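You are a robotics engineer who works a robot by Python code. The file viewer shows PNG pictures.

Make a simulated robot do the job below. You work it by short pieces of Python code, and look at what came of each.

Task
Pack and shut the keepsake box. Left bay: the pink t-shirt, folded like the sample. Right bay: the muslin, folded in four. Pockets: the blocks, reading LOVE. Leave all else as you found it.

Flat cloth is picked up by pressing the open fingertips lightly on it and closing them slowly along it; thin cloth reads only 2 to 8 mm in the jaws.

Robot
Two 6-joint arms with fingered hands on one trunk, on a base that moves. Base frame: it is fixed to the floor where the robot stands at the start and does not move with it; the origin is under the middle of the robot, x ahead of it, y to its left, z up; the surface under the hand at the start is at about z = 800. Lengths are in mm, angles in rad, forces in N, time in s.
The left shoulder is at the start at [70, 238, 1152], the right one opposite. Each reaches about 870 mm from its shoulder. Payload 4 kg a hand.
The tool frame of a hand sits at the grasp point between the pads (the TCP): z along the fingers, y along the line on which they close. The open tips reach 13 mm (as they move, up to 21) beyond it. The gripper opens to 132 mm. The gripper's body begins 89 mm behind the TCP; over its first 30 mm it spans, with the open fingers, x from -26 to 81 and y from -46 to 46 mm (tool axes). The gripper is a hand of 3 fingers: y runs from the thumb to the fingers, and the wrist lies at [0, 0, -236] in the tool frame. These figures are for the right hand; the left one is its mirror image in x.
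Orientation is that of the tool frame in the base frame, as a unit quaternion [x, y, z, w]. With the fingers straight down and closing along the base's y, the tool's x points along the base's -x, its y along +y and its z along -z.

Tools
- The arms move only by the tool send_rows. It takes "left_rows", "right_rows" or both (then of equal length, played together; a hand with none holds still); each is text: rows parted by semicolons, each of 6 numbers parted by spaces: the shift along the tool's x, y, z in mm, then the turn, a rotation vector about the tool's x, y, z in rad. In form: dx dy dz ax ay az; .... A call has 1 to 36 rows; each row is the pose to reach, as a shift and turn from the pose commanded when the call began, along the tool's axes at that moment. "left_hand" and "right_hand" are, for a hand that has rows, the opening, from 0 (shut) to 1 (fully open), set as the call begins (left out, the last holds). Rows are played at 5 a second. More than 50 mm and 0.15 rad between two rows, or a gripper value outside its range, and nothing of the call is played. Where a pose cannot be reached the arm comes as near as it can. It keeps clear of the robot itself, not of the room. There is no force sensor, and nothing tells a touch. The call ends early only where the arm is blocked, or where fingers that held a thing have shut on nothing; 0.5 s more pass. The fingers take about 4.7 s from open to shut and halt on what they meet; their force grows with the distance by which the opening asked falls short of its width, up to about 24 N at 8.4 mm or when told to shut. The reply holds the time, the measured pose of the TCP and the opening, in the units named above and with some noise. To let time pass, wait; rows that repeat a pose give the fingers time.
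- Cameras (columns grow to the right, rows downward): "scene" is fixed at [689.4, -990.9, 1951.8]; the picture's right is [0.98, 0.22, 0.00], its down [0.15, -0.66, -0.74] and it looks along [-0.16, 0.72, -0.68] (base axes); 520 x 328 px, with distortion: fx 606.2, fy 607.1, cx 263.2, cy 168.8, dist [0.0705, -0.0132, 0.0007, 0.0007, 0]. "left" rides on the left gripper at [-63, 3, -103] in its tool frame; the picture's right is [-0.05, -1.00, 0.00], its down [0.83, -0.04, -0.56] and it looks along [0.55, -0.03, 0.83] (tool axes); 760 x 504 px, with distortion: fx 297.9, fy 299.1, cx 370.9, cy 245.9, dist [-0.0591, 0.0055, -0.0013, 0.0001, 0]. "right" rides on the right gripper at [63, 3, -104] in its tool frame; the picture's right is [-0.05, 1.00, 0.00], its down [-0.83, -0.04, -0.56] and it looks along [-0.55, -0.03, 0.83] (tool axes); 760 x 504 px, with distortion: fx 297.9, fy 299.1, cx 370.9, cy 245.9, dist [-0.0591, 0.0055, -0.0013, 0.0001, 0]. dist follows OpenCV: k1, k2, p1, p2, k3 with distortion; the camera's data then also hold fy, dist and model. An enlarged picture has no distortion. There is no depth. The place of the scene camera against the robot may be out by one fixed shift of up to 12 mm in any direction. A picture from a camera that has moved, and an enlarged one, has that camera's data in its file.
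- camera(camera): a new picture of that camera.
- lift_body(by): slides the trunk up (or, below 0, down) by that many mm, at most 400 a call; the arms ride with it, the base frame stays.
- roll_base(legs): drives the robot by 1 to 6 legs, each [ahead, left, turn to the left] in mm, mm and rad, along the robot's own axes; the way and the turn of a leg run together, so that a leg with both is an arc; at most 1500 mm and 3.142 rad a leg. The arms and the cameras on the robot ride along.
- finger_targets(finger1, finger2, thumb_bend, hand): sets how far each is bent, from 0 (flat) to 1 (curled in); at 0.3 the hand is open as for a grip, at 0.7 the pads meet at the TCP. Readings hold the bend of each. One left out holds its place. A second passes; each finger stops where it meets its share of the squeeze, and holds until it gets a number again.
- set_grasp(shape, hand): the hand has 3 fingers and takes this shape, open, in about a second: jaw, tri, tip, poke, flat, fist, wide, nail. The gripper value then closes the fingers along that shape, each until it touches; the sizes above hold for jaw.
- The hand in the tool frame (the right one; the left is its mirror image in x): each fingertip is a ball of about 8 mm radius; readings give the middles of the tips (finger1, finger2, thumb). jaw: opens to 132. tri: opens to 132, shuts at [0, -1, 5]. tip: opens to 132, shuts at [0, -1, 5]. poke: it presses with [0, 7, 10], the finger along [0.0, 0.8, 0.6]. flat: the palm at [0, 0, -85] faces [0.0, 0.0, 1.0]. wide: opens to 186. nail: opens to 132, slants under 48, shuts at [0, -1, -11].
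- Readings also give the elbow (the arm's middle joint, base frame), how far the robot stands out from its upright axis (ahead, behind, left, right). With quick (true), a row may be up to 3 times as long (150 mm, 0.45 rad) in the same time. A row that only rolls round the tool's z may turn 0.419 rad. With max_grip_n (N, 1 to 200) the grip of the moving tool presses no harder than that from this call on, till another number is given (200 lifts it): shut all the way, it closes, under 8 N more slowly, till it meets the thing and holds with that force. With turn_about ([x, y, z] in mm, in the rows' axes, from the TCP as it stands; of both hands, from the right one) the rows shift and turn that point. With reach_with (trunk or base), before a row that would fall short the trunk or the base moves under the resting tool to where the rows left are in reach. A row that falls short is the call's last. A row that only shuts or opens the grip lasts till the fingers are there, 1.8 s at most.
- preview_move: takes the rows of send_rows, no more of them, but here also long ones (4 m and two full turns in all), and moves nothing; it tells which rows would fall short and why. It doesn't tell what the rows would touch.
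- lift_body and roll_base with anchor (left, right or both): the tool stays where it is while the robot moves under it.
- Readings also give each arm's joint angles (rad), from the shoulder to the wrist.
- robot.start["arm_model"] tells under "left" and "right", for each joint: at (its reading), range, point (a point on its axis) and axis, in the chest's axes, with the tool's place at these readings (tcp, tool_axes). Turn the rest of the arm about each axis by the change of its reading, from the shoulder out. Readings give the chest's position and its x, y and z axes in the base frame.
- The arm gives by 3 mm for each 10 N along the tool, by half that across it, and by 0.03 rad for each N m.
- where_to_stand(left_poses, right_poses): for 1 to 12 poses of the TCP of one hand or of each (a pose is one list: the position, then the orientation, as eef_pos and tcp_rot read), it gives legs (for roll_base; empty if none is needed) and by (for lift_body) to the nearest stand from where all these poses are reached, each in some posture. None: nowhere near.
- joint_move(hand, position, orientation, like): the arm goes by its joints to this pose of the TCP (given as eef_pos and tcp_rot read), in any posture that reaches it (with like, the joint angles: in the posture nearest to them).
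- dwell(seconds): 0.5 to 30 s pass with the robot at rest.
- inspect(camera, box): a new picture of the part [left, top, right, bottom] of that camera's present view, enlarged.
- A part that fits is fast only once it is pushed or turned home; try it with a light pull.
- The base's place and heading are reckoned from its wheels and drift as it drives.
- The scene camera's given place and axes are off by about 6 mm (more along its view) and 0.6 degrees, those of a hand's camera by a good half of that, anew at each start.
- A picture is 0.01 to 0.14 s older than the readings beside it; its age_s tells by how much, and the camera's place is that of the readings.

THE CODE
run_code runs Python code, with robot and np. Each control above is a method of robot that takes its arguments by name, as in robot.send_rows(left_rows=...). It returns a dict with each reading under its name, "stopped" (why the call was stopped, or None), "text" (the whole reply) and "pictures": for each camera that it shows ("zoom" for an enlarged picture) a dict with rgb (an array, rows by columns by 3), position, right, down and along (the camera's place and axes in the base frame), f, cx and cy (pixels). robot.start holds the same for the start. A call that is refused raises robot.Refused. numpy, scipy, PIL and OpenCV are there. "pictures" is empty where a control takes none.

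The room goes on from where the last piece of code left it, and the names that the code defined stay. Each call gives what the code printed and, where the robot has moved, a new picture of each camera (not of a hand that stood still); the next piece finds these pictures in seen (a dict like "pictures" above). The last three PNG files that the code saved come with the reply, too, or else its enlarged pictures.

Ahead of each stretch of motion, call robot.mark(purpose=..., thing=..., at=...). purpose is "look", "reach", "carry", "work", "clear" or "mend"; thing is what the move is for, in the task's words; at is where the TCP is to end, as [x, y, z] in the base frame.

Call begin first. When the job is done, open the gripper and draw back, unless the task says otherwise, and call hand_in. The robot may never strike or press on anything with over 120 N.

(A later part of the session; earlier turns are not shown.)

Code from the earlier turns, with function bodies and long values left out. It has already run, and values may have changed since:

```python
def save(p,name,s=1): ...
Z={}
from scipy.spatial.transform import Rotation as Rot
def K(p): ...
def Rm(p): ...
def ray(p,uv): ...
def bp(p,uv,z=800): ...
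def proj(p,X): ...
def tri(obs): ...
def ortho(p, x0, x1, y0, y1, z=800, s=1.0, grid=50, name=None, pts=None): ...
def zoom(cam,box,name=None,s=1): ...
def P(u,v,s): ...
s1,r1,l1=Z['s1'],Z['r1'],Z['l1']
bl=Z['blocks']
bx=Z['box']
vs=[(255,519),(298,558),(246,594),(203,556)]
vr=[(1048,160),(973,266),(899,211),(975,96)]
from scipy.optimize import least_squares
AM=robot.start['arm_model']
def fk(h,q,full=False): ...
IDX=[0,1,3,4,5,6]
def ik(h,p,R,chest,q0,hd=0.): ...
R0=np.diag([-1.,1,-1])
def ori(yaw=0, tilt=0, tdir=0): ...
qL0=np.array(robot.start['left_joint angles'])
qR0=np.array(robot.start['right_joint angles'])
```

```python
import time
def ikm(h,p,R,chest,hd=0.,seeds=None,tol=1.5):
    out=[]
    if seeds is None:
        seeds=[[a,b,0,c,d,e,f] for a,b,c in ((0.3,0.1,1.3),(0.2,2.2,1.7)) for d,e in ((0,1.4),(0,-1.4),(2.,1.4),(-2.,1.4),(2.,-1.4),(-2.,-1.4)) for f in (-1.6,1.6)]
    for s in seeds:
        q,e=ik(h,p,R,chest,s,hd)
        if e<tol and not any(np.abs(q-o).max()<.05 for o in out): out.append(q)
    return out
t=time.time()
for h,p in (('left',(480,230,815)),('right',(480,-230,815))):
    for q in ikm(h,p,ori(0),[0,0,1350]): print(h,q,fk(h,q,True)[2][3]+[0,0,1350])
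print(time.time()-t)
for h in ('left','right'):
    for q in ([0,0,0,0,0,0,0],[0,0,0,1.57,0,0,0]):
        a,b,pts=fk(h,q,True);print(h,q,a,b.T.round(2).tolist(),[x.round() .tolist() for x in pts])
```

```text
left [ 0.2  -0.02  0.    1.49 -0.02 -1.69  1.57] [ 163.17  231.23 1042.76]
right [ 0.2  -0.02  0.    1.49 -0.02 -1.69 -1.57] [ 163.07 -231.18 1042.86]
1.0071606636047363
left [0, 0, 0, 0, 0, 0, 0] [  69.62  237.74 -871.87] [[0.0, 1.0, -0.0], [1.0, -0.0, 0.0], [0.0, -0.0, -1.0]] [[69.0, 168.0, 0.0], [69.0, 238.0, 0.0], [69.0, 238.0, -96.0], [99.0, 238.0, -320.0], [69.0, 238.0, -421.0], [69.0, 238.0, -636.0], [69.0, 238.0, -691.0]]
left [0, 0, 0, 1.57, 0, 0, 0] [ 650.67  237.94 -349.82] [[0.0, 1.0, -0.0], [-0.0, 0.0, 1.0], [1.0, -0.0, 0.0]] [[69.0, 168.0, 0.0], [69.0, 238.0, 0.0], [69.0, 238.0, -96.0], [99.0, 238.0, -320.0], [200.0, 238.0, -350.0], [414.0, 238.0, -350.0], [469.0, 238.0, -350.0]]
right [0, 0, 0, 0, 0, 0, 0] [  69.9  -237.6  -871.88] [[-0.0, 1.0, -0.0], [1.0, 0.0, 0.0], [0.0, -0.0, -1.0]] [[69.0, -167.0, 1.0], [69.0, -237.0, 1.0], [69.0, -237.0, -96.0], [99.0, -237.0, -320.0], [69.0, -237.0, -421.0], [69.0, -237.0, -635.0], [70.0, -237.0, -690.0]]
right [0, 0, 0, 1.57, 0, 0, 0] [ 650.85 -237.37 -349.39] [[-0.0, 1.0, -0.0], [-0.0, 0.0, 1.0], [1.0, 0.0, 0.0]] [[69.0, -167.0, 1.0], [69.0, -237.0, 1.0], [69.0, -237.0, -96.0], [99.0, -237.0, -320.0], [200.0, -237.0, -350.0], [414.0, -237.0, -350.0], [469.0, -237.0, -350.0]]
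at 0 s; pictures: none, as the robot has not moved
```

```python
def axes0(h):
    m=AM[h]; R=np.eye(3); out=[]
    for i in range(7):
        a=np.array(m['axis'][i],float); out.append(R@a)
        if np.linalg.norm(a)<.5: continue
        R=R@Rot.from_rotvec(a/np.linalg.norm(a)*(0-m['at'][i])).as_matrix()
    return np.array(out)
for h in ('left','right'): print(axes0(h).round(2).tolist())
def rv(a,t):
    x,y,z=a;c=np.cos(t);s=np.sin(t);C=1-c
    return np.array([[c+x*x*C,x*y*C-z*s,x*z*C+y*s],[y*x*C+z*s,c+y*y*C,y*z*C-x*s],[z*x*C-y*s,z*y*C+x*s,c+z*z*C]])
AX={h:np.round(axes0(h)) for h in ('left','right')}
T0=np.array([[0,1,0],[1,0,0],[0,0,-1.]]).T
def wrap(a): return (a+np.pi)%(2*np.pi)-np.pi
def aik(h,p,R,chest,hd=0.,lim=True):
    Rb=rv((0,0,1),hd); sg=1 if h=='left' else -1
    pl=Rb.T@(np.array(p,float)-np.array(chest,float)); Rl=Rb.T@R
    w=pl-236*Rl[:,2]-np.array([68.6,237.7*sg,.5])
    e=np.array([30,0,-320.4]); f=np.array([-30,0,-315.5]); ax=AX[h]
    L1,L2=np.linalg.norm(e),np.linalg.norm(f)
    c=(w@w-L1**2-L2**2)/(2*L1*L2)
    if abs(c)>1: return []
    q4=np.arccos(c)+np.arctan2(30,320.4)+np.arctan2(30,315.5)
    v=e+rv(ax[3],q4)@f
    s2=sg*w[1]/(-v[2])
    if abs(s2)>1: return []
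    out=[]; rg=np.array(AM[h]['range'])
    for q2 in (np.arcsin(s2),np.pi-np.arcsin(s2)):
        u=rv(ax[1],q2)@v
        q1=wrap(np.arctan2(w[2],w[0])-np.arctan2(u[2],u[0]))
        Ra=rv(ax[0],q1)@rv(ax[1],q2); el=Rb@(Ra@e+[68.6,237.7*sg,.5])+chest
        Ra=Ra@rv(ax[3],q4)
        M=Ra.T@Rl@T0.T
        b=ax[5]; 
        seq='ZXZ' if abs(b[0])>.5 else 'ZYZ'
        a1,a2,a3=Rot.from_matrix(M).as_euler(seq); sb=b[0]+b[1]
        for (x1,x2,x3) in ((a1,a2,a3),(a1+np.pi,-a2,a3+np.pi)):
            q=np.array([q1,q2,0,q4,wrap(x1*ax[4][2]),x2*sb,wrap(x3*ax[6][2])])
            mg=np.minimum(q-rg[:,0],rg[:,1]-q)[IDX].min()
            if mg>=0 or not lim: out.append((q,mg,el))
    return out
print(aik('left',(480,230,815),ori(0),np.array([0,0,1350.])))
print(aik('right',robot.start['right_eef_pos'],ori(0),np.array(robot.start['chest position'])))
for zc in (1200,1260,1320,1380,1440):
    print('chest z',zc,' columns y=400..-50 step -25 ; left arm, tool down')
    for x in range(700,249,-50):
        row=''
        for y in range(800,-51,-25):
            so=[s for s in aik('left',(x,y,815),ori(0),np.array([0,0,zc]))]
            d=any(s[0][1]<1.57 for s in so);u=any(s[0][1]>1.57 for s in so)
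            row+=('B' if d and u else 'd' if d else 'u' if u else '.')+('|' if y%200==0 else '')
        print(x,row)
```

```text
[[0.0, -1.0, 0.0], [1.0, -0.0, 0.0], [0.0, 0.0, 0.0], [-0.0, -1.0, 0.0], [-0.0, 0.0, 1.0], [-0.0, -1.0, 0.0], [-0.0, 0.0, 1.0]]
[[0.0, -1.0, 0.0], [-1.0, -0.0, -0.0], [0.0, 0.0, 0.0], [0.0, -1.0, 0.0], [0.0, -0.0, -1.0], [0.0, -1.0, 0.0], [0.0, -0.0, -1.0]]
[(array([ 0.2 , -0.02,  0.  ,  1.49, -0.02, -1.69,  1.57]), np.float64(0.3162455174299834), array([ 163.18,  231.16, 1042.98]))]
[(array([ 0.16,  2.18,  0.  ,  1.75,  2.2 , -1.63, -1.42]), np.float64(0.37699176151868885), array([  69.64, -501.04, 1337.96])), (array([ 0.16,  2.18,  0.  ,  1.75, -0.95,  1.63,  1.72]), np.float64(0.37699176151868885), array([  69.64, -501.04, 1337.96]))]
chest z 1200  columns y=400..-50 step -25 ; left arm, tool down
700 .|........|........|........|........|..
650 .|........|.....ddd|dddddddd|ddddddd.|..
600 .|........|.ddddddd|dddddddd|dddddd..|..
550 .|......dd|dddddddd|ddd.....|.ddd....|..
500 .|....dddd|dBBBBBdd|........|........|..
450 .|..ddddBB|BBBBBBBB|........|........|..
400 .|.ddBBBBB|BBBBBBBB|Bu......|........|..
350 .|ddBB....|......BB|BBB.....|........|..
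300 d|B.......|........|.BBB....|........|..
250 B|........|........|........|........|..
chest z 1260  columns y=400..-50 step -25 ; left arm, tool down
700 .|........|........|........|........|..
650 .|........|........|dddddddd|dddd....|..
600 .|........|...ddddd|dddddddd|ddddddd.|..
550 .|.......d|dddddddd|dddddddd|ddddd...|..
500 .|.....ddd|dddddddd|dddddddd|dddd....|..
450 .|...ddddd|ddddddBd|dddddddd|dd......|..
400 .|..dddddB|BBBBBBBB|Bdddd..d|dd......|..
350 .|.dddBBBB|BBBBBBBB|BBddd..d|d.......|..
300 .|ddB.....|.......B|BBBddddd|........|..
250 d|d.......|........|.BBddddd|........|..
chest z 1320  columns y=400..-50 step -25 ; left arm, tool down
700 .|........|........|........|........|..
650 .|........|........|........|........|..
600 .|........|.....ddd|dddddddd|ddddddd.|..
550 .|........|.ddddddd|dddddddd|dddddd..|..
500 .|.......d|dddddddd|dddddddd|ddddd...|..
450 .|.....ddd|dddddddd|dddddddd|ddd.....|..
400 .|...ddddd|dddddddd|dddddddd|dd......|..
350 .|..dddddd|dddddddd|dddddddd|d.......|..
300 .|.ddddddB|BBBBBddd|dddddddd|d.......|..
250 .|ddddB...|......Bd|dddddddd|........|..
chest z 1380  columns y=400..-50 step -25 ; left arm, tool down
700 .|........|........|........|........|..
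650 .|........|........|........|........|..
600 .|........|........|.ddddddd|ddd.....|..
550 .|........|....dddd|dddddddd|dddddddd|..
500 .|........|.ddddddd|dddddddd|dddddd..|..
450 .|......dd|dddddddd|dddddddd|dddd....|..
400 .|.....ddd|dddddddd|dddddddd|ddd.....|..
350 .|...ddddd|dddddddd|dddddddd|dd......|..
300 .|..dddddd|dddddddd|dddddddd|dd......|..
250 .|.ddddddd|dddddddd|dddddddd|d.......|..
chest z 1440  columns y=400..-50 step -25 ; left arm, tool down
700 .|........|........|........|........|..
650 .|........|........|........|........|..
600 .|........|........|........|........|..
550 .|........|........|dddddddd|dddd....|..
500 .|........|...ddddd|dddddddd|ddddddd.|..
450 .|........|.ddddddd|dddddddd|dddddd..|..
400 .|.......d|dddddddd|dddddddd|ddddd...|..
350 .|.....ddd|dddddddd|dddddddd|dddd....|..
300 .|....dddd|dddddddd|dddddddd|ddd.....|..
250 .|...ddddd|dddddddd|dddddddd|dd......|..
at 0 s; pictures: none, as the robot has not moved
```

```python
sh=Z['shirt']
F=dict(hemN=(108,452),hemF=(621,605),pitN=(253,198),pitF=(735,326),cufNl=(183,196),cufNu=(159,98),cufFl=(793,361),cufFu=(909,295),colN=(497,70),colF=(648,107),neckN=(478,75),neckF=(661,122),shN=(362,78),shF=(745,175))
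W={k:bp(sh,P(*v,2),806) for k,v in F.items()}
o=(W['hemN']+W['hemF'])/2; top=(W['colN']+W['colF'])/2
eu=(top-o)/np.linalg.norm(top-o); ev=np.array([eu[1],-eu[0],0])
print(o,eu,np.degrees(np.arctan2(eu[1],eu[0])))
for k,v in W.items(): print(k,v,round((v-o)@eu),round((v-o)@ev))
sp=Z['sample']
for k,v,z in (('colL',(727,326),830),('colR',(718,532),830),('shL',(672,256),826),('shR',(640,592),826),('edgeL',(305,181),822),('edgeR',(277,492),822),('hemR',(657,612),806),('edgeRb',(274,521),806),('spotL',(405,286),828),('spotR',(390,418),828)):
    print(k,bp(sp,P(*v,2),z))
mu=Z['muslin']
for v in ((292,98),(902,187),(811,576),(134,460)): print(bp(mu,P(*v,2),804))
```

```text
[505.45 -17.93 806.  ] [0.15 0.99 0.  ] 81.52742183830793
hemN [372.73   2.44 806.  ] 1 -134
hemF [638.16 -38.3  806.  ] -1 134
pitN [401.02 200.5  806.  ] 201 -135
pitF [669.7 160.8 806. ] 201 136
cufNl [363.26 193.57 806.  ] 188 -172
cufNu [330.   269.57 806.  ] 259 -216
cufFl [701.93 142.08 806.  ] 187 171
cufFu [756.86 204.15 806.  ] 257 216
colN [512.83 336.04 806.  ] 351 -45
colF [601.62 323.29 806.  ] 352 45
neckN [502.99 329.31 806.  ] 343 -54
neckF [610.48 312.21 806.  ] 342 55
shN [438.79 312.05 806.  ] 317 -115
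shF [661.55 278.68 806.  ] 316 111
colL [933.47  41.94 830.  ]
colR [930.01 -45.6  830.  ]
shL [916.58  72.97 826.  ]
shR [906.94 -71.64 826.  ]
edgeL [794.77  83.75 822.  ]
edgeR [794.09 -53.72 822.  ]
hemR [916.1  -62.11 806.  ]
edgeRb [795.39 -52.56 806.  ]
spotL [829.51  37.87 828.  ]
spotR [827.24 -20.18 828.  ]
[314.38 718.42 804.  ]
[615.96 708.2  804.  ]
[610.75 408.35 804.  ]
[308.74 421.98 804.  ]
at 0 s; pictures: none, as the robot has not moved
```

```python
SO=o.copy();SU=eu.copy();SV=ev.copy()
def uv2(u,v,z=815): 
    p=SO+u*SU+v*SV; return np.array([p[0],p[1],z])
def grip_ori(cax,roll=0,pitch=0):
    # cax: heading (deg) of tool y (thumb->fingers); roll: turn about tool y; pitch: turn about the level axis across it
    c=np.radians(cax); y=np.array([np.cos(c),np.sin(c),0]); z=np.array([0,0,-1.]); x=np.cross(y,z)
    R=np.c_[x,y,z]
    return R@rv((1,0,0),np.radians(pitch))@rv((0,1,0),np.radians(roll))
print(grip_ori(0,10).T, grip_ori(0,0,10).T)
def margin(h,p,R,chest,hd=0.):
    so=[s for s in aik(h,p,R,np.array(chest,float),hd,lim=False) if s[0][1]<1.57 and s[0][5]<0]
    if not so: return -1,None
    q,mg,el=so[0]
    return min(mg,(q[3]-.45)*.5),q
def search(poses,xs,ys,zs,hds=(0,)):
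    best=[]
    for hd in hds:
      for x in xs:
        for y in ys:
          for z in zs:
            m=9
            for h,p,R in poses:
                m=min(m,margin(h,p,R,(x,y,z),np.radians(hd))[0])
                if m<-.1: break
            best.append((round(m,3),x,y,z,hd))
    best.sort(reverse=True); return best[:6]
for r in (0,6,10):
  near=[('right',uv2(22,-120),grip_ori(-8.5,r)),('right',uv2(22,-30),grip_ori(-8.5,15,15)),
      ('left',uv2(243,-187),grip_ori(23,-r)),('left',uv2(243,37),grip_ori(-40,-10,15)),('left',uv2(243,-75,930),grip_ori(-8,-15,0))]
  print(r,search(near,range(-160,21,20),range(80,181,15),range(1260,1401,35),(0,-8)))
for r in (0,6,10):
  far=[('right',uv2(22,120),grip_ori(-8.5,r)),('right',uv2(22,30),grip_ori(-8.5,15,-20)),
      ('left',uv2(243,187),grip_ori(-40,0)),('left',uv2(243,-37),grip_ori(23,-20,-20)),('left',uv2(243,75,930),grip_ori(-8,-15,0))]
  print(r,search(far,range(0,181,20),range(40,161,15),range(1220,1361,35),(0,-8)))
```

```text
[[ 0.    0.98  0.17]
 [ 1.    0.    0.  ]
 [ 0.    0.17 -0.98]] [[ 0.    1.    0.  ]
 [ 0.98  0.   -0.17]
 [-0.17  0.   -0.98]]
0 [(np.float64(-0.101), -60, 80, 1330, 0), (np.float64(-0.101), -120, 110, 1295, -8), (np.float64(-0.101), -140, 110, 1260, -8), (np.float64(-0.102), -40, 95, 1330, 0), (np.float64(-0.102), -100, 125, 1295, -8), (np.float64(-0.103), 20, 140, 1365, 0)]
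6 [(np.float64(-0.088), 20, 170, 1330, -8), (np.float64(-0.097), 20, 155, 1330, -8), (np.float64(-0.1), -40, 140, 1260, 0), (np.float64(-0.1), -40, 80, 1400, -8), (np.float64(-0.101), 20, 140, 1330, 0), (np.float64(-0.101), 0, 125, 1365, -8)]
10 [(np.float64(-0.079), 20, 125, 1365, -8), (np.float64(-0.088), 20, 170, 1330, -8), (np.float64(-0.097), 20, 155, 1330, -8), (np.float64(-0.101), 20, 140, 1330, -8), (np.float64(-0.103), 20, 125, 1260, 0), (np.float64(-0.103), 20, 95, 1400, -8)]
0 [(np.float64(0.043), 120, 145, 1360, -8), (np.float64(0.03), 100, 130, 1360, -8), (np.float64(0.029), 140, 115, 1360, 0), (np.float64(0.024), 120, 130, 1360, -8), (np.float64(0.023), 140, 145, 1360, -8), (np.float64(0.021), 140, 100, 1360, 0)]
6 [(np.float64(0.043), 120, 145, 1360, -8), (np.float64(0.03), 100, 130, 1360, -8), (np.float64(0.029), 140, 115, 1360, 0), (np.float64(0.024), 120, 130, 1360, -8), (np.float64(0.023), 140, 145, 1360, -8), (np.float64(0.021), 140, 100, 1360, 0)]
10 [(np.float64(0.043), 120, 145, 1360, -8), (np.float64(0.03), 100, 130, 1360, -8), (np.float64(0.029), 140, 115, 1360, 0), (np.float64(0.024), 120, 130, 1360, -8), (np.float64(0.023), 140, 145, 1360, -8), (np.float64(0.021), 140, 100, 1360, 0)]
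at 0 s; pictures: none, as the robot has not moved
```

```python
def search(poses,xs,ys,zs,hds=(0,),n=3):
    best=[]
    for hd in hds:
      for x in xs:
        for y in ys:
          for z in zs:
            m=9
            for h,p,R in poses:
                m=min(m,margin(h,p,R,(x,y,z),np.radians(hd))[0])
                if m<-.1: m=-1;break
            best.append((round(float(m),3),x,y,z,hd))
    best.sort(reverse=True); return best[:n]
for r,pe in ((0,0),(6,0),(10,0),(10,-10),(10,8)):
  near=[('right',uv2(22,-120),grip_ori(-8.5,r)),('right',uv2(22,-30),grip_ori(-8.5,15,pe)),
      ('left',uv2(243,-187),grip_ori(23,-r)),('left',uv2(243,37),grip_ori(-40,-10,pe)),('left',uv2(243,-75,930),grip_ori(-8,-15,-10))]
  b=search(near,range(-120,61,20),range(80,181,15),range(1260,1401,35),(0,-8))
  print(r,pe,b)
  for h,p,R in near: print('   ',h,margin(h,p,R,b[0][1:4],np.radians(b[0][4])))
```

```text
0 0 [(0.004, 0, 170, 1400, -8), (-0.013, 20, 170, 1400, -8), (-0.02, -20, 170, 1365, -8)]
    right (np.float64(0.0043808868235040155), array([-0.01, -0.4 ,  0.  ,  1.49, -0.4 , -1.49,  0.04]))
    right (np.float64(0.22434218500149164), array([ 0.29, -0.18,  0.  ,  1.17,  0.09, -1.45,  0.05]))
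    left (np.float64(0.0272047089086615), array([-0.23, -0.37,  0.  ,  1.74, -0.36, -1.49,  0.48]))
    left (np.float64(0.01277097233685534), array([ 0.74, -0.12,  0.  ,  0.48,  0.07, -1.3 , -0.49]))
    left (np.float64(0.21082287160156277), array([ 0.02, -0.19,  0.  ,  1.87,  0.07, -1.72, -0.02]))
6 0 [(0.053, 20, 170, 1400, -8), (0.037, -20, 170, 1365, -8), (0.031, 40, 125, 1400, 0)]
    right (np.float64(0.05300511706997568), array([-0.08, -0.35,  0.  ,  1.59, -0.24, -1.51, -0.  ]))
    right (np.float64(0.21950618427870472), array([ 0.22, -0.18,  0.  ,  1.27,  0.08, -1.47,  0.04]))
    left (np.float64(0.05664704278894078), array([-0.34, -0.34,  0.  ,  1.83, -0.23, -1.44,  0.44]))
    left (np.float64(0.13460586861909088), array([ 0.6 , -0.14,  0.  ,  0.72,  0.04, -1.4 , -0.49]))
    left (np.float64(0.18266972801250903), array([-0.04, -0.22,  0.  ,  1.93,  0.05, -1.72, -0.04]))
10 0 [(0.1, 20, 170, 1400, -8), (0.083, 40, 125, 1400, 0), (0.076, 40, 170, 1400, -8)]
    right (np.float64(0.10011010052554986), array([-0.08, -0.3 ,  0.  ,  1.6 , -0.13, -1.52, -0.01]))
    right (np.float64(0.21950618427870472), array([ 0.22, -0.18,  0.  ,  1.27,  0.08, -1.47,  0.04]))
    left (np.float64(0.10332640047483849), array([-0.36, -0.3 ,  0.  ,  1.85, -0.12, -1.41,  0.44]))
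    left (np.float64(0.13460586861909088), array([ 0.6 , -0.14,  0.  ,  0.72,  0.04, -1.4 , -0.49]))
    left (np.float64(0.18266972801250903), array([-0.04, -0.22,  0.  ,  1.93,  0.05, -1.72, -0.04]))
10 -10 [(0.113, -20, 170, 1400, -8), (0.11, 0, 170, 1400, -8), (0.102, -40, 170, 1365, -8)]
    right (np.float64(0.1205373357769629), array([ 0.05, -0.28,  0.  ,  1.46, -0.11, -1.51,  0.03]))
    right (np.float64(0.20845216080377957), array([ 0.22, -0.19,  0.  ,  1.25,  0.07, -1.29, -0.  ]))
    left (np.float64(0.15422356112752672), array([-0.23, -0.25,  0.  ,  1.76, -0.09, -1.44,  0.48]))
    left (np.float64(0.11253291710841731), array([ 0.62, -0.09,  0.  ,  0.68,  0.17, -1.23, -0.58]))
    left (np.float64(0.23563729331157035), array([ 0.08, -0.17,  0.  ,  1.8 ,  0.1 , -1.71, -0.  ]))
10 8 [(0.064, 40, 170, 1400, -8), (0.054, 20, 170, 1365, -8), (0.049, 60, 125, 1400, 0)]
    right (np.float64(0.08982635931103433), array([-0.15, -0.31,  0.  ,  1.66, -0.13, -1.52, -0.03]))
    right (np.float64(0.23335522140176385), array([ 0.26, -0.17,  0.  ,  1.2 ,  0.11, -1.59,  0.08]))
    left (np.float64(0.07558852894213536), array([-0.42, -0.33,  0.  ,  1.9 , -0.14, -1.39,  0.41]))
    left (np.float64(0.06387190151199765), array([ 0.67, -0.16,  0.  ,  0.58, -0.03, -1.45, -0.42]))
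    left (np.float64(0.15071791329815515), array([-0.11, -0.25,  0.  ,  1.99,  0.02, -1.72, -0.07]))
at 0 s; pictures: none, as the robot has not moved
```

```python
near=[('right',uv2(22,-120),grip_ori(-8.5,9)),('right',uv2(22,-30),grip_ori(-8.5,15,10)),
      ('left',uv2(243,-187),grip_ori(23,-9)),('left',uv2(243,37),grip_ori(-40,-10,5)),('left',uv2(243,-75,930),grip_ori(-8,-15,0))]
far=[('right',uv2(22,120),grip_ori(-8.5,3)),('right',uv2(22,30),grip_ori(-8.5,20,-20)),
      ('left',uv2(243,187),grip_ori(-40,0)),('left',uv2(243,-37),grip_ori(23,-25,-20)),('left',uv2(243,75,930),grip_ori(-8,-15,-15))]
for x in (60,90,120,150,180):
  for y in (95,110,125):
    print(x,y,search(near,[x],[y],range(1380,1491,20),n=1),search(far,[x],[y],range(1280,1441,20),n=1))
```

```text
60 95 [(-0.014, 60, 95, 1420, 0)] [(-1.0, 60, 95, 1440, 0)]
60 110 [(0.03, 60, 110, 1420, 0)] [(-1.0, 60, 110, 1440, 0)]
60 125 [(0.05, 60, 125, 1400, 0)] [(-1.0, 60, 125, 1440, 0)]
90 95 [(0.02, 90, 95, 1460, 0)] [(0.051, 90, 95, 1280, 0)]
90 110 [(0.037, 90, 110, 1460, 0)] [(0.024, 90, 110, 1280, 0)]
90 125 [(0.078, 90, 125, 1440, 0)] [(-0.021, 90, 125, 1280, 0)]
120 95 [(0.028, 120, 95, 1480, 0)] [(0.073, 120, 95, 1320, 0)]
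120 110 [(0.068, 120, 110, 1480, 0)] [(0.104, 120, 110, 1320, 0)]
120 125 [(0.084, 120, 125, 1460, 0)] [(0.028, 120, 125, 1320, 0)]
150 95 [(0.007, 150, 95, 1480, 0)] [(0.107, 150, 95, 1380, 0)]
150 110 [(0.05, 150, 110, 1480, 0)] [(0.112, 150, 110, 1360, 0)]
150 125 [(0.093, 150, 125, 1480, 0)] [(0.052, 150, 125, 1380, 0)]
180 95 [(-0.011, 180, 95, 1480, 0)] [(0.116, 180, 95, 1420, 0)]
180 110 [(0.033, 180, 110, 1480, 0)] [(0.11, 180, 110, 1400, 0)]
180 125 [(0.079, 180, 125, 1480, 0)] [(0.063, 180, 125, 1420, 0)]
at 0 s; pictures: none, as the robot has not moved
```

```python
LOG=[]; PICS=[]
def keep(r,tag=''):
    global last
    last=r; LOG.append((tag,{k:v for k,v in r.items() if k not in ('pictures',)}))
    for k,p in r['pictures'].items(): PICS.append((tag,k,p,LOG[-1][1]))
    return r
def snap(cam,tag=''):
    r=robot.camera(camera=cam); p=r['pictures'][cam]; PICS.append((tag,cam,p,LOG[-1][1])); return p
keep(robot.start,'start')
robot.mark(purpose='reach',thing='pink t-shirt',at=[356,250,950])
r=keep(robot.lift_body(by=320),'lift'); print(r['text'])
A1={c:snap(c,'lift') for c in ('left','right')}
r=keep(robot.roll_base(legs=[[128,115,0]]),'roll1'); print(r['text'])
A2={c:snap(c,'roll1') for c in ('left','right','scene')}
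save(A1['right'],'a.png');save(A1['left'],'b.png')
```

```text
clock: 4.4
left_eef_pos: [315.4, 326.5, 1455.6]
left_tcp_rot: [0.0, 1.0, 0.001, 0.0]
left_grip_width: 131.8
left_shape: jaw
left_bend: [0.3, 0.3, 0.3]
left_fingertips: [[-12.5, 74.3, 5.4], [11.8, 74.0, 4.9], [0.3, -75.1, 3.3]]
left_joint angles: [0.33, 2.539, 0.0, 2.206, -0.579, 1.368, -1.222]
left_elbow: [13.0, 419.0, 1732.0]
right_eef_pos: [384.4, -478.7, 1457.3]
right_tcp_rot: [0.0, 1.0, 0.001, 0.0]
right_grip_width: 131.8
right_shape: jaw
right_bend: [0.3, 0.3, 0.3]
right_fingertips: [[11.4, 73.4, 5.0], [-12.0, 73.7, 5.1], [0.4, -74.4, 4.5]]
right_joint angles: [0.171, 2.176, 0.0, 1.752, -0.946, 1.635, 1.721]
right_elbow: [69.0, -501.0, 1657.0]
trunk travel left (down, up): [-918.0, 22.0]
robot x, y, heading: [2.5, -0.4, 0.001]
stands out: [430.0, 240.0, 490.0, 570.0]
chest position: [2.1, -0.6, 1471.4]
chest axes: [[1.0, 0.0, -0.0014], [0.0, 1.0, 0.0004], [0.0014, -0.0004, 1.0]]
clock: 6.5
left_eef_pos: [446.8, 443.1, 1456.0]
left_tcp_rot: [0.0, 1.0, 0.0, -0.001]
left_grip_width: 131.8
left_shape: jaw
left_bend: [0.3, 0.3, 0.3]
left_fingertips: [[-12.5, 74.3, 5.4], [11.8, 74.0, 4.9], [0.3, -75.1, 3.3]]
left_joint angles: [0.332, 2.545, 0.0, 2.204, -0.574, 1.368, -1.223]
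left_elbow: [142.0, 533.0, 1732.0]
right_eef_pos: [515.5, -361.9, 1458.1]
right_tcp_rot: [0.0, 1.0, 0.0, -0.002]
right_grip_width: 131.8
right_shape: jaw
right_bend: [0.3, 0.3, 0.3]
right_fingertips: [[11.4, 73.4, 5.0], [-12.0, 73.7, 5.1], [0.4, -74.4, 4.5]]
right_joint angles: [0.173, 2.176, 0.0, 1.754, -0.946, 1.639, 1.721]
right_elbow: [198.0, -386.0, 1657.0]
trunk travel left (down, up): [-917.0, 23.0]
robot x, y, heading: [129.8, 115.3, -0.002]
stands out: [430.0, 250.0, 490.0, 570.0]
chest position: [133.8, 116.3, 1471.4]
chest axes: [[1.0, 0.0001, -0.0027], [-0.0001, 1.0, -0.0006], [0.0027, 0.0006, 1.0]]
at 7 s; pictures: scene, right, left, a.png, b.png
```

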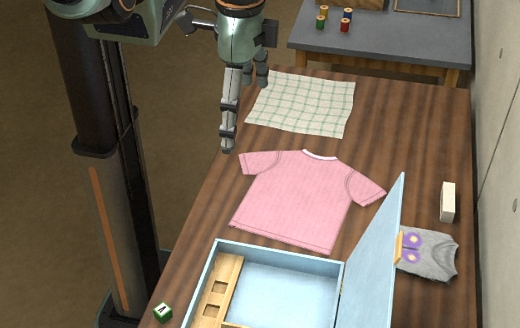

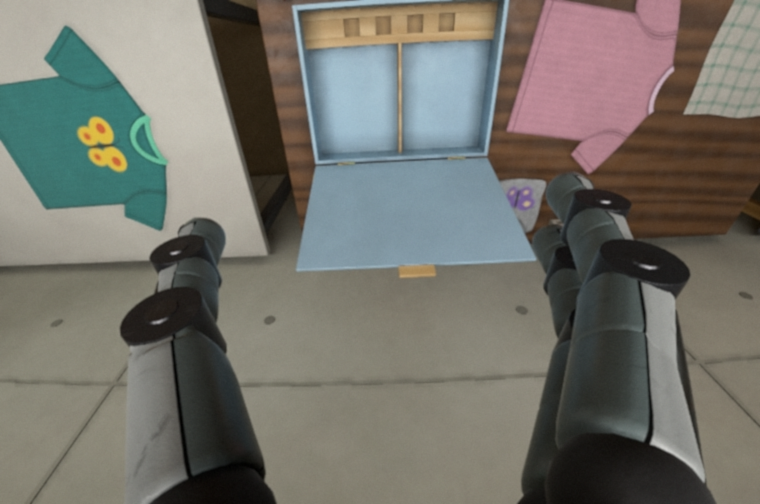

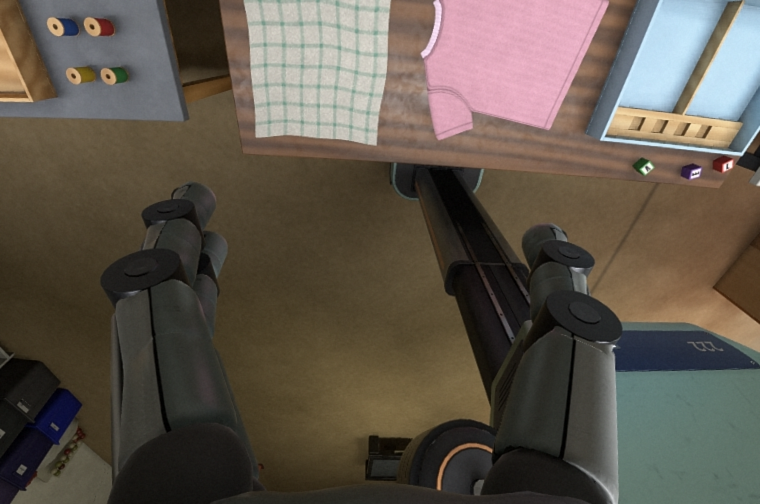

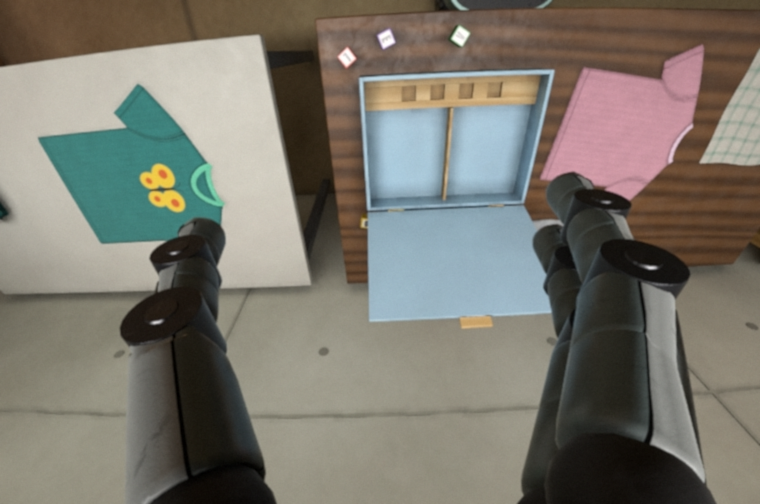

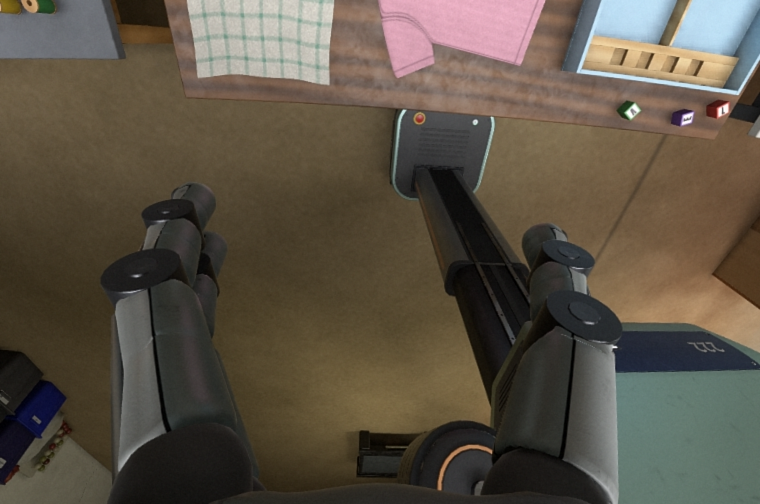

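```python
Z['samp3']=zoom('right',[470,150,590,250],'a.png',1.3)
ortho(A2['right'],300,1000,-620,400,806,1.2,name='b.png');
ortho(Z['samp3'],700,960,-120,140,820,3,grid=20,name='c.png');
```

```text
at 7 s; pictures: a.png, b.png, c.png
```

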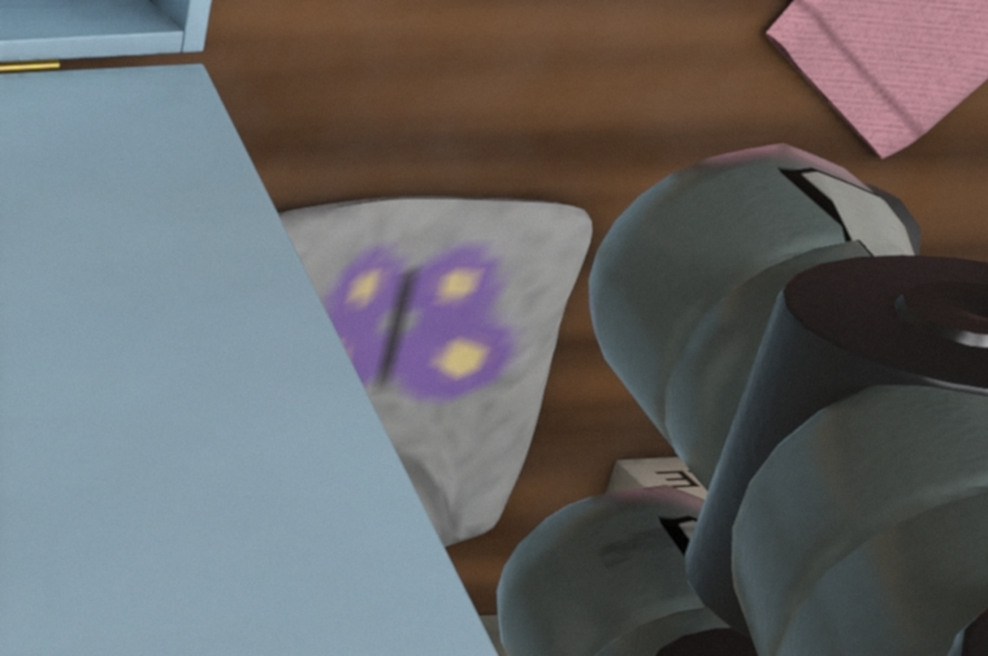

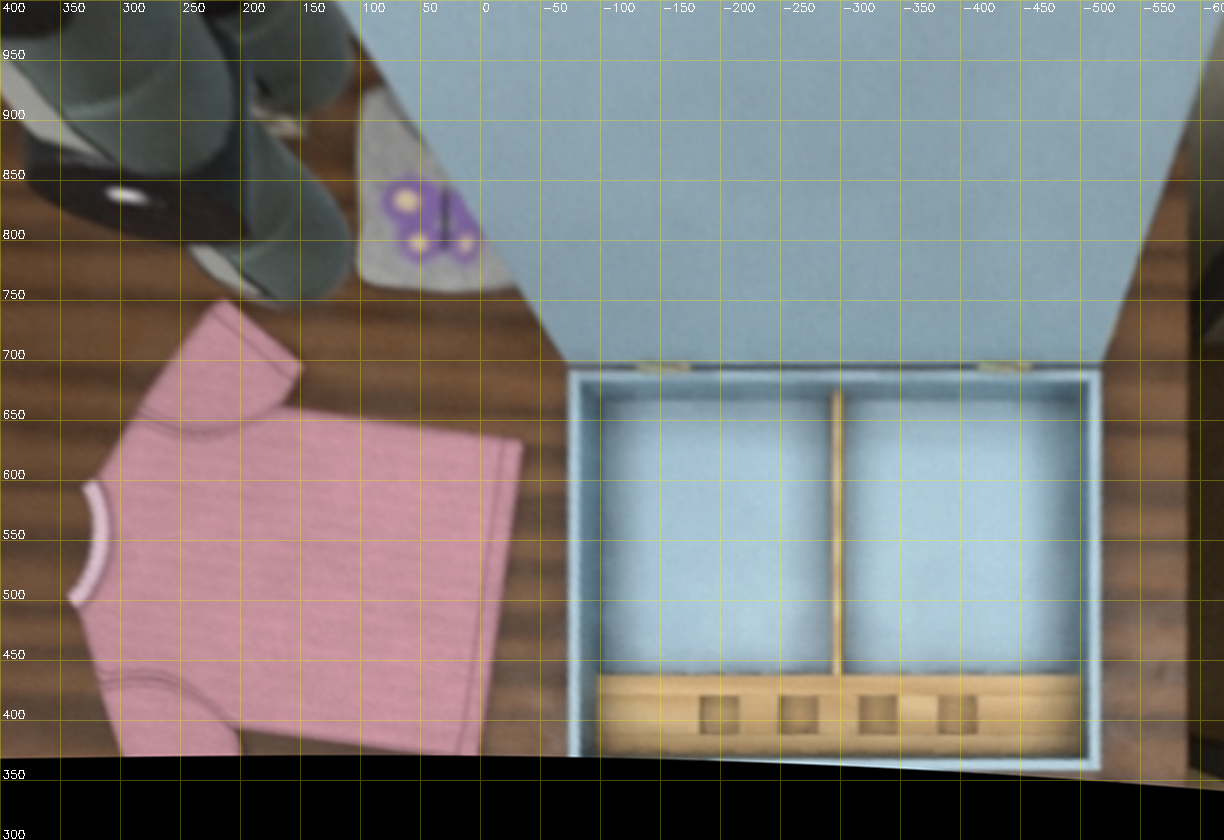

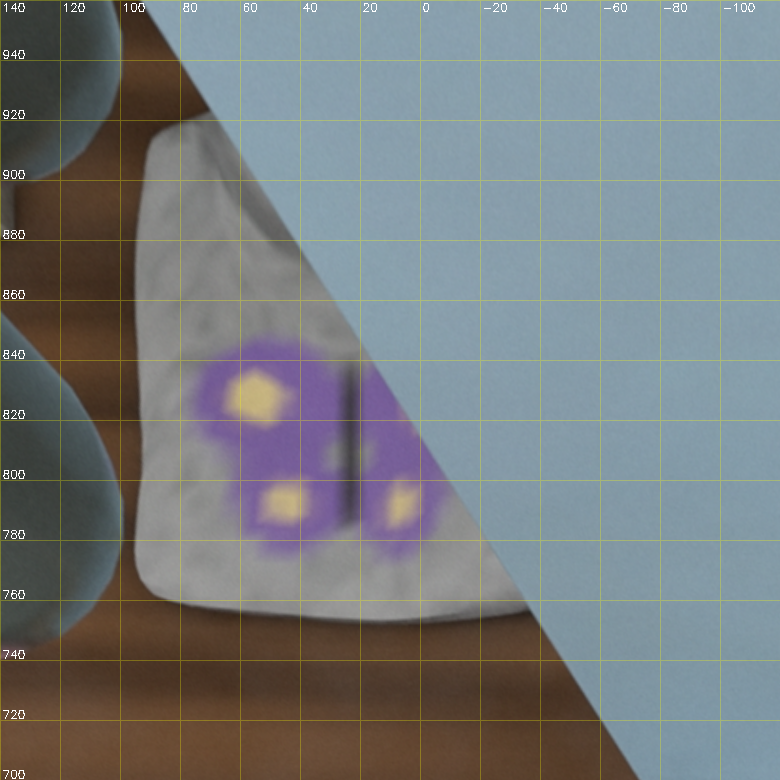

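```python
def quat(R): return Rot.from_matrix(R).as_quat().tolist()
def chest(): return np.array(last['chest position'],float)
def head(): return float(last['robot x, y, heading'][2])
for z,r in ((950,12),(950,16),(930,12),(900,12),(815,9)):
    pr=uv2(22-(z-815)*.2,-120,z); pl=uv2(243+(z-815)*.2,-187,z)
    print(z,r,margin('right',pr,grip_ori(-8.5,r),chest()),margin('left',pl,grip_ori(23,-r),chest()))
```

```text
950 12 (np.float64(-0.023574291439765138), array([-0.57, -0.43,  0.  ,  2.18, -0.15, -1.59, -0.09])) (np.float64(0.1719709175192584), array([-0.68, -0.23,  0.  ,  2.27,  0.03, -1.52,  0.25]))
950 16 (np.float64(0.0787563266162874), array([-0.57, -0.32,  0.  ,  2.18,  0.01, -1.6 , -0.03])) (np.float64(0.24698259955050084), array([-0.7 , -0.12,  0.  ,  2.27,  0.17, -1.47,  0.31]))
930 12 (np.float64(-0.00034469845823004164), array([-0.56, -0.4 ,  0.  ,  2.11, -0.13, -1.53, -0.07])) (np.float64(0.17270269323392398), array([-0.68, -0.23,  0.  ,  2.2 ,  0.03, -1.45,  0.25]))
900 12 (np.float64(0.031182416934665613), array([-0.54, -0.37,  0.  ,  2.01, -0.11, -1.44, -0.03])) (np.float64(0.17672513086876881), array([-0.66, -0.22,  0.  ,  2.09,  0.03, -1.36,  0.25]))
815 9 (np.float64(0.06480323510301356), array([-0.45, -0.34,  0.  ,  1.66, -0.16, -1.2 ,  0.06])) (np.float64(0.15816089834500452), array([-0.57, -0.24,  0.  ,  1.76, -0.06, -1.14,  0.29]))
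at 7 s; pictures: none, as the robot has not moved
```

```python
CMD={}
def setcmd(h,p,R): CMD[h]=(np.array(p,float),np.array(R,float))
def meas(h,r=None):
    r=r or last
    return np.array(r[h+'_eef_pos'],float),Rot.from_quat(r[h+'_tcp_rot']).as_matrix()
def brief(r=None):
    r=r or last
    print('t',r['clock'],'stopped',r['stopped'],'base',r['robot x, y, heading'],'chest',r['chest position'])
    for h in ('left','right'):
        p,R=meas(h,r); s=''
        if h in CMD: s='err %s %s'%(p-CMD[h][0],np.round(Rot.from_matrix(R@CMD[h][1].T).as_rotvec()*1000))
        print(' ',h,p,'w',r[h+'_grip_width'],s,'q',r[h+'_joint angles'],'tips',r[h+'_fingertips'])
def jmove(h,p,R,like=None):
    if like is None: like=margin(h,p,R,chest(),head())[1]
    r=keep(robot.joint_move(hand=h,position=[float(x) for x in p],orientation=quat(R),like=[float(x) for x in like]),'jm'+h)
    setcmd(h,p,R); return r
robot.mark(purpose='reach',thing='pink t-shirt',at=uv2(263,-187,950).tolist())
r=jmove('left',uv2(263,-187,950),grip_ori(23,-12)); brief(); print(r['text'][:200])
robot.mark(purpose='reach',thing='pink t-shirt',at=uv2(0,-120,950).tolist())
r=jmove('right',uv2(0,-120,950),grip_ori(-8.5,16)); brief()
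```

```text
Traceback (most recent call last):
  File "code17", line 19, in <module>
    r=jmove('left',uv2(263,-187,950),grip_ori(23,-12)); brief(); print(r['text'][:200])
  File "code17", line 16, in jmove
    r=keep(robot.joint_move(hand=h,position=[float(x) for x in p],orientation=quat(R),like=[float(x) for x in like]),'jm'+h)
           ~~~~~~~~~~~~~~~~^^^^^^^^^^^^^^^^^^^^^^^^^^^^^^^^^^^^^^^^^^^^^^^^^^^^^^^^^^^^^^^^^^^^^^^^^^^^^^^^^^^^^^^^^
Refused: it found no way there; nothing moved
at 7 s; pictures: scene
```

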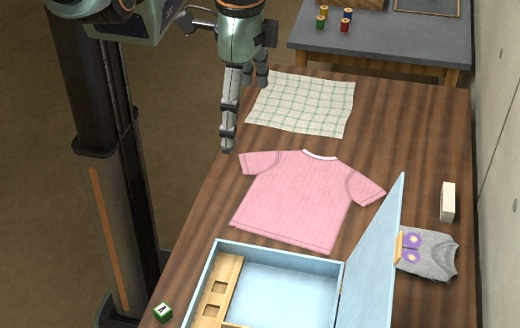

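```python
def ffk(h,q):
    sg=1 if h=='left' else -1; ax=AX[h]
    R=rv(ax[0],q[0])@rv(ax[1],q[1]); S=np.array([68.6,237.7*sg,.5]); E=S+R@[30,0,-320.4]
    R=R@rv(ax[3],q[3]); Wr=E+R@[-30,0,-315.5]
    R=R@rv(ax[4],q[4])@rv(ax[5],q[5])@rv(ax[6],q[6])@T0
    return Wr+236*R[:,2],R,E,Wr
def seg(h,qa,qb,n=25):
    Ps=np.array([ffk(h,qa+(qb-qa)*t)[0] for t in np.linspace(0,1,n)])
    a,b=Ps[0],Ps[-1]; t=np.clip((Ps-a)@(b-a)/((b-a)@(b-a)+1e-9),0,1)
    dev=np.linalg.norm(Ps-(a+t[:,None]*(b-a)),axis=1).max()
    return dev,min(a[2],b[2])-Ps[:,2].min(),np.linalg.norm(np.diff(Ps,axis=0),axis=1).sum(),Ps
TG={'left':(uv2(263,-187,950),grip_ori(23,-12)),'right':(uv2(0,-120,950),grip_ori(-8.5,16))}
from scipy.optimize import minimize
VIA={}
for h in ('left','right'):
    qa=np.array(last[h+'_joint angles']); qb=margin(h,*TG[h],chest(),head())[1]
    d=seg(h,qa,qb); print(h,qa,qb,d[:3]); print((d[3][::4]+chest()).round().tolist())
    rg=np.array(AM[h]['range'])
    def cost(x):
        q=np.zeros(7);q[IDX]=x
        a=seg(h,qa,q,13);b=seg(h,q,qb,13)
        pen=np.maximum(0,rg[IDX,0]+.1-x).sum()+np.maximum(0,x-rg[IDX,1]+.1).sum()
        return a[2]+b[2]+10*max(0,a[0]-150)+10*max(0,b[0]-150)+10*max(0,a[1]-25)+10*max(0,b[1]-25)+3000*pen+120*(np.abs(q-qa).sum()+np.abs(qb-q).sum())
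    rs=[minimize(cost,(qa+(qb-qa)*t)[IDX],method='Nelder-Mead',options=dict(maxfev=900)) for t in (.35,.55)]
    s=min(rs,key=lambda r:r.fun); q=np.zeros(7);q[IDX]=s.x; VIA[h]=q
    a=seg(h,qa,q);b=seg(h,q,qb); print('via',q,a[:3],b[:3]); print((a[3][::6]+chest()).round().tolist(),(b[3][::6]+chest()).round().tolist())
```

```text
left [ 0.33  2.54  0.    2.2  -0.57  1.37 -1.22] [-0.69 -0.28  0.    2.27 -0.01 -1.51  0.22] (np.float64(271.65164941098413), np.float64(0.0), np.float64(1021.4645189302647))
[[446.0, 443.0, 1458.0], [537.0, 339.0, 1420.0], [620.0, 307.0, 1431.0], [686.0, 371.0, 1381.0], [672.0, 444.0, 1219.0], [542.0, 417.0, 1029.0], [359.0, 270.0, 950.0]]
via [-0.76  0.41  0.    2.2  -0.16  0.48 -0.51] (np.float64(94.47186326375427), np.float64(0.0), np.float64(355.80096770370807)) (np.float64(122.77597078445619), np.float64(1.6079187721956032), np.float64(432.9206183264579))
[[446.0, 443.0, 1458.0], [476.0, 347.0, 1377.0], [495.0, 280.0, 1346.0], [524.0, 276.0, 1310.0], [526.0, 317.0, 1222.0]] [[526.0, 317.0, 1222.0], [554.0, 358.0, 1130.0], [524.0, 371.0, 1035.0], [450.0, 340.0, 967.0], [359.0, 270.0, 950.0]]
right [ 0.17  2.18  0.    1.75 -0.95  1.64  1.72] [-0.57 -0.35  0.    2.18 -0.02 -1.6  -0.05] (np.float64(252.4917026240945), np.float64(8.027094638421431), np.float64(989.3306568805822))
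[[514.0, -362.0, 1459.0], [618.0, -247.0, 1364.0], [690.0, -190.0, 1342.0], [724.0, -224.0, 1283.0], [679.0, -254.0, 1135.0], [545.0, -177.0, 981.0], [387.0, 0.0, 950.0]]
via [-0.57 -0.3   0.    2.03 -0.33 -0.18  0.5 ] (np.float64(116.3923369833888), np.float64(0.0), np.float64(567.5611321919637)) (np.float64(50.94089311677044), np.float64(7.032735365663484), np.float64(277.09559656054546))
[[514.0, -362.0, 1459.0], [592.0, -219.0, 1310.0], [636.0, -126.0, 1263.0], [651.0, -121.0, 1188.0], [593.0, -92.0, 1057.0]] [[593.0, -92.0, 1057.0], [562.0, -87.0, 1002.0], [514.0, -66.0, 962.0], [454.0, -34.0, 944.0], [387.0, 0.0, 950.0]]
at 7 s; pictures: none, as the robot has not moved
```

```python
def pose7(p,R): return [float(x) for x in p]+quat(R)
def row_from(p0,R0_,p,R):
    return np.r_[R0_.T@(np.array(p)-p0),Rot.from_matrix(R0_.T@R).as_rotvec()]
def rows_txt(rows): return '; '.join(' '.join(('%.2f'%v if i<3 else '%.4f'%v) for i,v in enumerate(r)) for r in rows)
for h,p,R in [('left',*TG['left']),('right',*TG['right'])]+near:
    kw={h+'_poses':[pose7(p,R)]}
    try:
        r=robot.where_to_stand(**kw); print(h,p,margin(h,p,R,chest())[1],{k:v for k,v in r.items() if k in('legs','by','text')})
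    except Exception as e: print('ERR',e)
for h in ('left','right'):
    p0,R0_=meas(h)
    r=robot.preview_move(**{h+'_rows':rows_txt([row_from(p0,R0_,*TG[h])])}); print(r['text'])
```

```text
left [359.24 269.75 950.  ] [-0.69 -0.28  0.    2.26 -0.01 -1.51  0.22] {'text': 'legs: [[0.0, -75.0, 0.0]]\nby: 0.0', 'legs': [[0.0, -75.0, 0.0]], 'by': 0.0}
right [386.76  -0.25 950.  ] [-0.57 -0.35  0.    2.18 -0.02 -1.59 -0.05] {'text': 'legs: [[0.0, 75.0, 0.0]]\nby: 0.0', 'legs': [[0.0, 75.0, 0.0]], 'by': 0.0}
right [390.    21.51 815.  ] [-0.45 -0.34  0.    1.66 -0.16 -1.2   0.06] {'text': 'legs: [[0.0, 75.0, 0.0]]\nby: 0.0', 'legs': [[0.0, 75.0, 0.0]], 'by': 0.0}
right [479.02   8.25 815.  ] [-0.06 -0.15  0.    1.35  0.13 -1.42  0.14] {'text': 'legs: [[0.0, 0.0, 0.262]]\nby: 0.0', 'legs': [[0.0, 0.0, 0.262]], 'by': 0.0}
left [356.29 249.97 815.  ] [-0.57 -0.24  0.    1.76 -0.06 -1.14  0.29] {'text': 'legs: [[0.0, -75.0, 0.0]]\nby: 0.0', 'legs': [[0.0, -75.0, 0.0]], 'by': 0.0}
left [577.85 216.96 815.  ] [ 0.36 -0.21  0.    0.82 -0.11 -1.36 -0.56] {'text': 'legs: [[0.0, 0.0, -0.262]]\nby: -100.0', 'legs': [[0.0, 0.0, -0.262]], 'by': -100.0}
left [467.07 233.46 930.  ] [-0.24 -0.24  0.    1.89  0.02 -1.7  -0.19] {'text': 'legs: [[0.0, -75.0, 0.0]]\nby: 0.0', 'legs': [[0.0, -75.0, 0.0]], 'by': 0.0}
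left hand would fall short: row 1 (row 1: joint 3 at its end (1 is at the shoulder); short by 429.0 mm and 0.925 rad; no clear posture reaches the last pose from here; it does with the base -71.0 mm ahead and -71.0 to the left; it does with the tool turned by [-0.105, 0.244, -0.052] rad about the base axes; with reach_with the robot looks for a place from which the rows are in reach)
left fingertips at the last pose, as now bent (base frame): [[431.0, 287.0, 949.0], [422.0, 308.0, 944.0], [289.0, 239.0, 947.0]]
right hand would fall short: row 1 (row 1: the arm can't take that pose from this posture; short by 477.0 mm and 1.309 rad; no clear posture reaches the last pose from here; it does with the base 71.0 mm ahead and 71.0 to the left; it does with the tool turned by [0.209, 0.157, 0.052] rad about the base axes; with reach_with the robot looks for a place from which the rows are in reach)
right fingertips at the last pose, as now bent (base frame): [[461.0, 1.0, 949.0], [457.0, -22.0, 943.0], [312.0, 11.0, 946.0]]
at 7 s; pictures: scene
```

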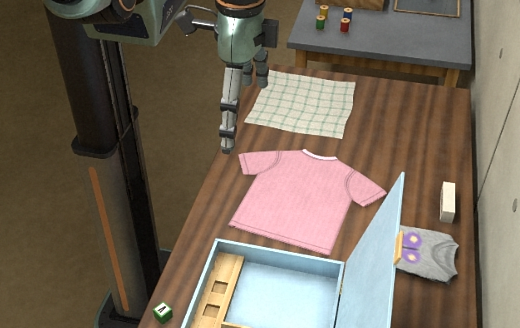

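```python
t=time.time()
def reach_ok(h,q):
    p,R,_,_=ffk(h,np.array(q,float)); p=p+chest()
    p0,R0_=meas(h)
    tx=robot.preview_move(**{h+'_rows':rows_txt([row_from(p0,R0_,p,R)])})['text'].split('\n')[0]
    return tx
for q2 in (0.1,0,-.05,-.1,-.15,-.2):
    print(q2,reach_ok('left',[0.2,q2,0,1.3,0,-1.5,0])[:330])
print(time.time()-t)
```

```text
0.1 left hand would fall short: row 1 (row 1: joint 2 at its end (1 is at the shoulder); short by 375.0 mm and 0.977 rad; another posture of the arm reaches the last pose; with reach_with the robot looks for a place from which the rows are in reach)
0 left hand would fall short: row 1 (row 1: joint 2 at its end (1 is at the shoulder); short by 434.0 mm and 1.117 rad; another posture of the arm reaches the last pose; with reach_with the robot looks for a place from which the rows are in reach)
-0.05 left hand would fall short: row 1 (row 1: joint 2 at its end (1 is at the shoulder); short by 472.0 mm and 1.222 rad; another posture of the arm reaches the last pose; with reach_with the robot looks for a place from which the rows are in reach)
-0.1 left hand would fall short: row 1 (row 1: joint 2 at its end (1 is at the shoulder); short by 500.0 mm and 1.292 rad; another posture of the arm reaches the last pose; with reach_with the robot looks for a place from which the rows are in reach)
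-0.15 left hand would fall short: row 1 (row 1: joint 2 at its end (1 is at the shoulder); short by 528.0 mm and 1.361 rad; another posture of the arm reaches the last pose; with reach_with the robot looks for a place from which the rows are in reach)
-0.2 left hand would fall short: row 1 (row 1: joint 2 at its end (1 is at the shoulder); short by 545.0 mm and 1.414 rad; no clear posture reaches the last pose from here; it does with the base -71.0 mm ahead and -71.0 to the left; it does with the tool turned by [0.017, 0.262, -0.052] rad about the base axes; with reach_with the ro
0.8507020473480225
at 7 s; pictures: scene
```

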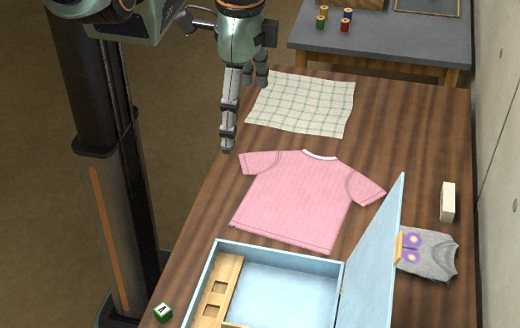

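```python
LIM={}
for h in ('left','right'):
  for q1 in ((-.7,-.4,-.1,.2,.5,.8,1.1) if h=='left' else (-.4,.2,.8)):
    q4=1.5-q1*.9 if q1<.9 else .6
    lo,hi=-.42,0.05
    for i in range(6):
        m=(lo+hi)/2
        tx=reach_ok(h,[q1,m,0,q4,0,-1.5,0])
        ok=('another posture' in tx) or ('would fall short' not in tx)
        if ok: hi=m
        else: lo=m
    w='' 
    try:
        p,R,_,_=ffk(h,np.array([q1,hi+.01,0,q4,0,-1.5,0])); w=robot.where_to_stand(**{h+'_poses':[pose7(p+chest(),R)]})['text']
    except Exception as e: w=str(e)
    LIM[h,q1]=hi; print(h,q1,round(hi,3),w.replace('\n',' '))
```

```text
left -0.7 -0.156 legs: [] by: 0.0
left -0.4 -0.163 legs: [] by: 0.0
left -0.1 -0.178 legs: [] by: 0.0
left 0.2 -0.17 legs: [[0.0, 0.0, -0.262]] by: 0.0
left 0.5 -0.222 legs: [[75.0, -75.0, 0.0]] by: 0.0
left 0.8 -0.31 legs: [[75.0, 0.0, 0.0], [0.0, 0.0, -0.262]] by: 0.0
left 1.1 -0.369 legs: [[75.0, 0.0, 0.0], [0.0, 0.0, -0.262]] by: 0.0
right -0.4 -0.163 legs: [] by: 0.0
right 0.2 -0.163 legs: [[0.0, 0.0, 0.262]] by: 0.0
right 0.8 -0.302 legs: [[75.0, 0.0, 0.0], [0.0, 0.0, 0.262]] by: 0.0
at 7 s; pictures: scene
```

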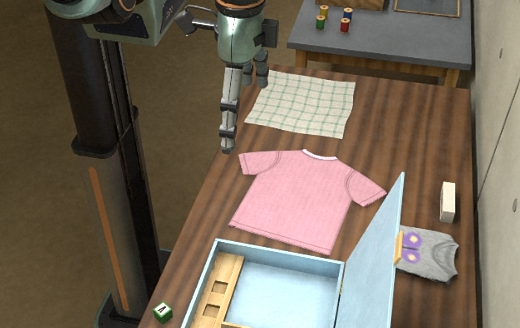

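```python
def q2lim(q1): return np.interp(q1,[-.7,.25,.5,.8,1.1],[-.155,-.163,-.22,-.30,-.365])
def margin(h,p,R,chest,hd=0.):
    so=[s for s in aik(h,p,R,np.array(chest,float),hd,lim=False) if s[0][1]<1.57 and s[0][5]<0]
    if not so: return -1,None
    q,mg,el=so[0]
    return round(float(min(mg,(q[3]-.35)*.3,q[1]-q2lim(q[0]))),3),q
def minroll(h,p,cax,ch,pitch=0,hd=0,need=.02,sg=None):
    sg=sg or (1 if h=='right' else -1)
    for r in range(0,61):
        m,q=margin(h,p,grip_ori(cax,sg*r,pitch),ch,hd)
        if m>=need: return r
    return None
for bx,by in ((134,116),(134,90),(100,90),(100,70)):
  for z in (1260,1290,1320,1350,1380):
    ch=(bx,by,z)
    print(ch,'pinch R',minroll('right',uv2(20,120),-8.5,ch),'L',minroll('left',uv2(247,190),-35,ch),minroll('left',uv2(253,200),-8.5,ch),
      'mid',minroll('right',uv2(20,75,870),-8.5,ch,-10),minroll('left',uv2(247,75,930),-8.5,ch,-15),
      'end',minroll('right',uv2(20,30),-8.5,ch,-20),minroll('left',uv2(247,-40),10,ch,-20))
```

```text
(134, 116, 1260) pinch R 15 L 6 4 mid 23 31 end 28 30
(134, 116, 1290) pinch R 15 L 5 2 mid 23 25 end 27 29
(134, 116, 1320) pinch R 14 L 3 0 mid 22 25 end 26 28
(134, 116, 1350) pinch R 13 L 0 0 mid 21 24 end 25 27
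(134, 116, 1380) pinch R 12 L None None mid 20 23 end 24 26
(134, 90, 1260) pinch R 22 L 2 0 mid 30 28 end 34 23
(134, 90, 1290) pinch R 21 L 1 0 mid 30 19 end 33 22
(134, 90, 1320) pinch R 20 L 0 0 mid 29 18 end 32 21
(134, 90, 1350) pinch R 19 L 0 0 mid 28 18 end 31 21
(134, 90, 1380) pinch R 18 L None None mid 27 17 end 30 19
(100, 90, 1260) pinch R 18 L 0 0 mid 29 24 end 33 22
(100, 90, 1290) pinch R 17 L 0 0 mid 28 17 end 32 22
(100, 90, 1320) pinch R 16 L None None mid 27 17 end 31 21
(100, 90, 1350) pinch R 15 L None None mid 26 16 end 30 20
(100, 90, 1380) pinch R 13 L None None mid 25 15 end 29 19
(100, 70, 1260) pinch R 24 L 0 0 mid 34 23 end 39 17
(100, 70, 1290) pinch R 23 L 0 0 mid 33 12 end 38 17
(100, 70, 1320) pinch R 22 L 0 None mid 33 12 end 37 16
(100, 70, 1350) pinch R 20 L None None mid 32 11 end 35 15
(100, 70, 1380) pinch R 19 L None None mid 31 11 end 34 14
at 7 s; pictures: none, as the robot has not moved
```

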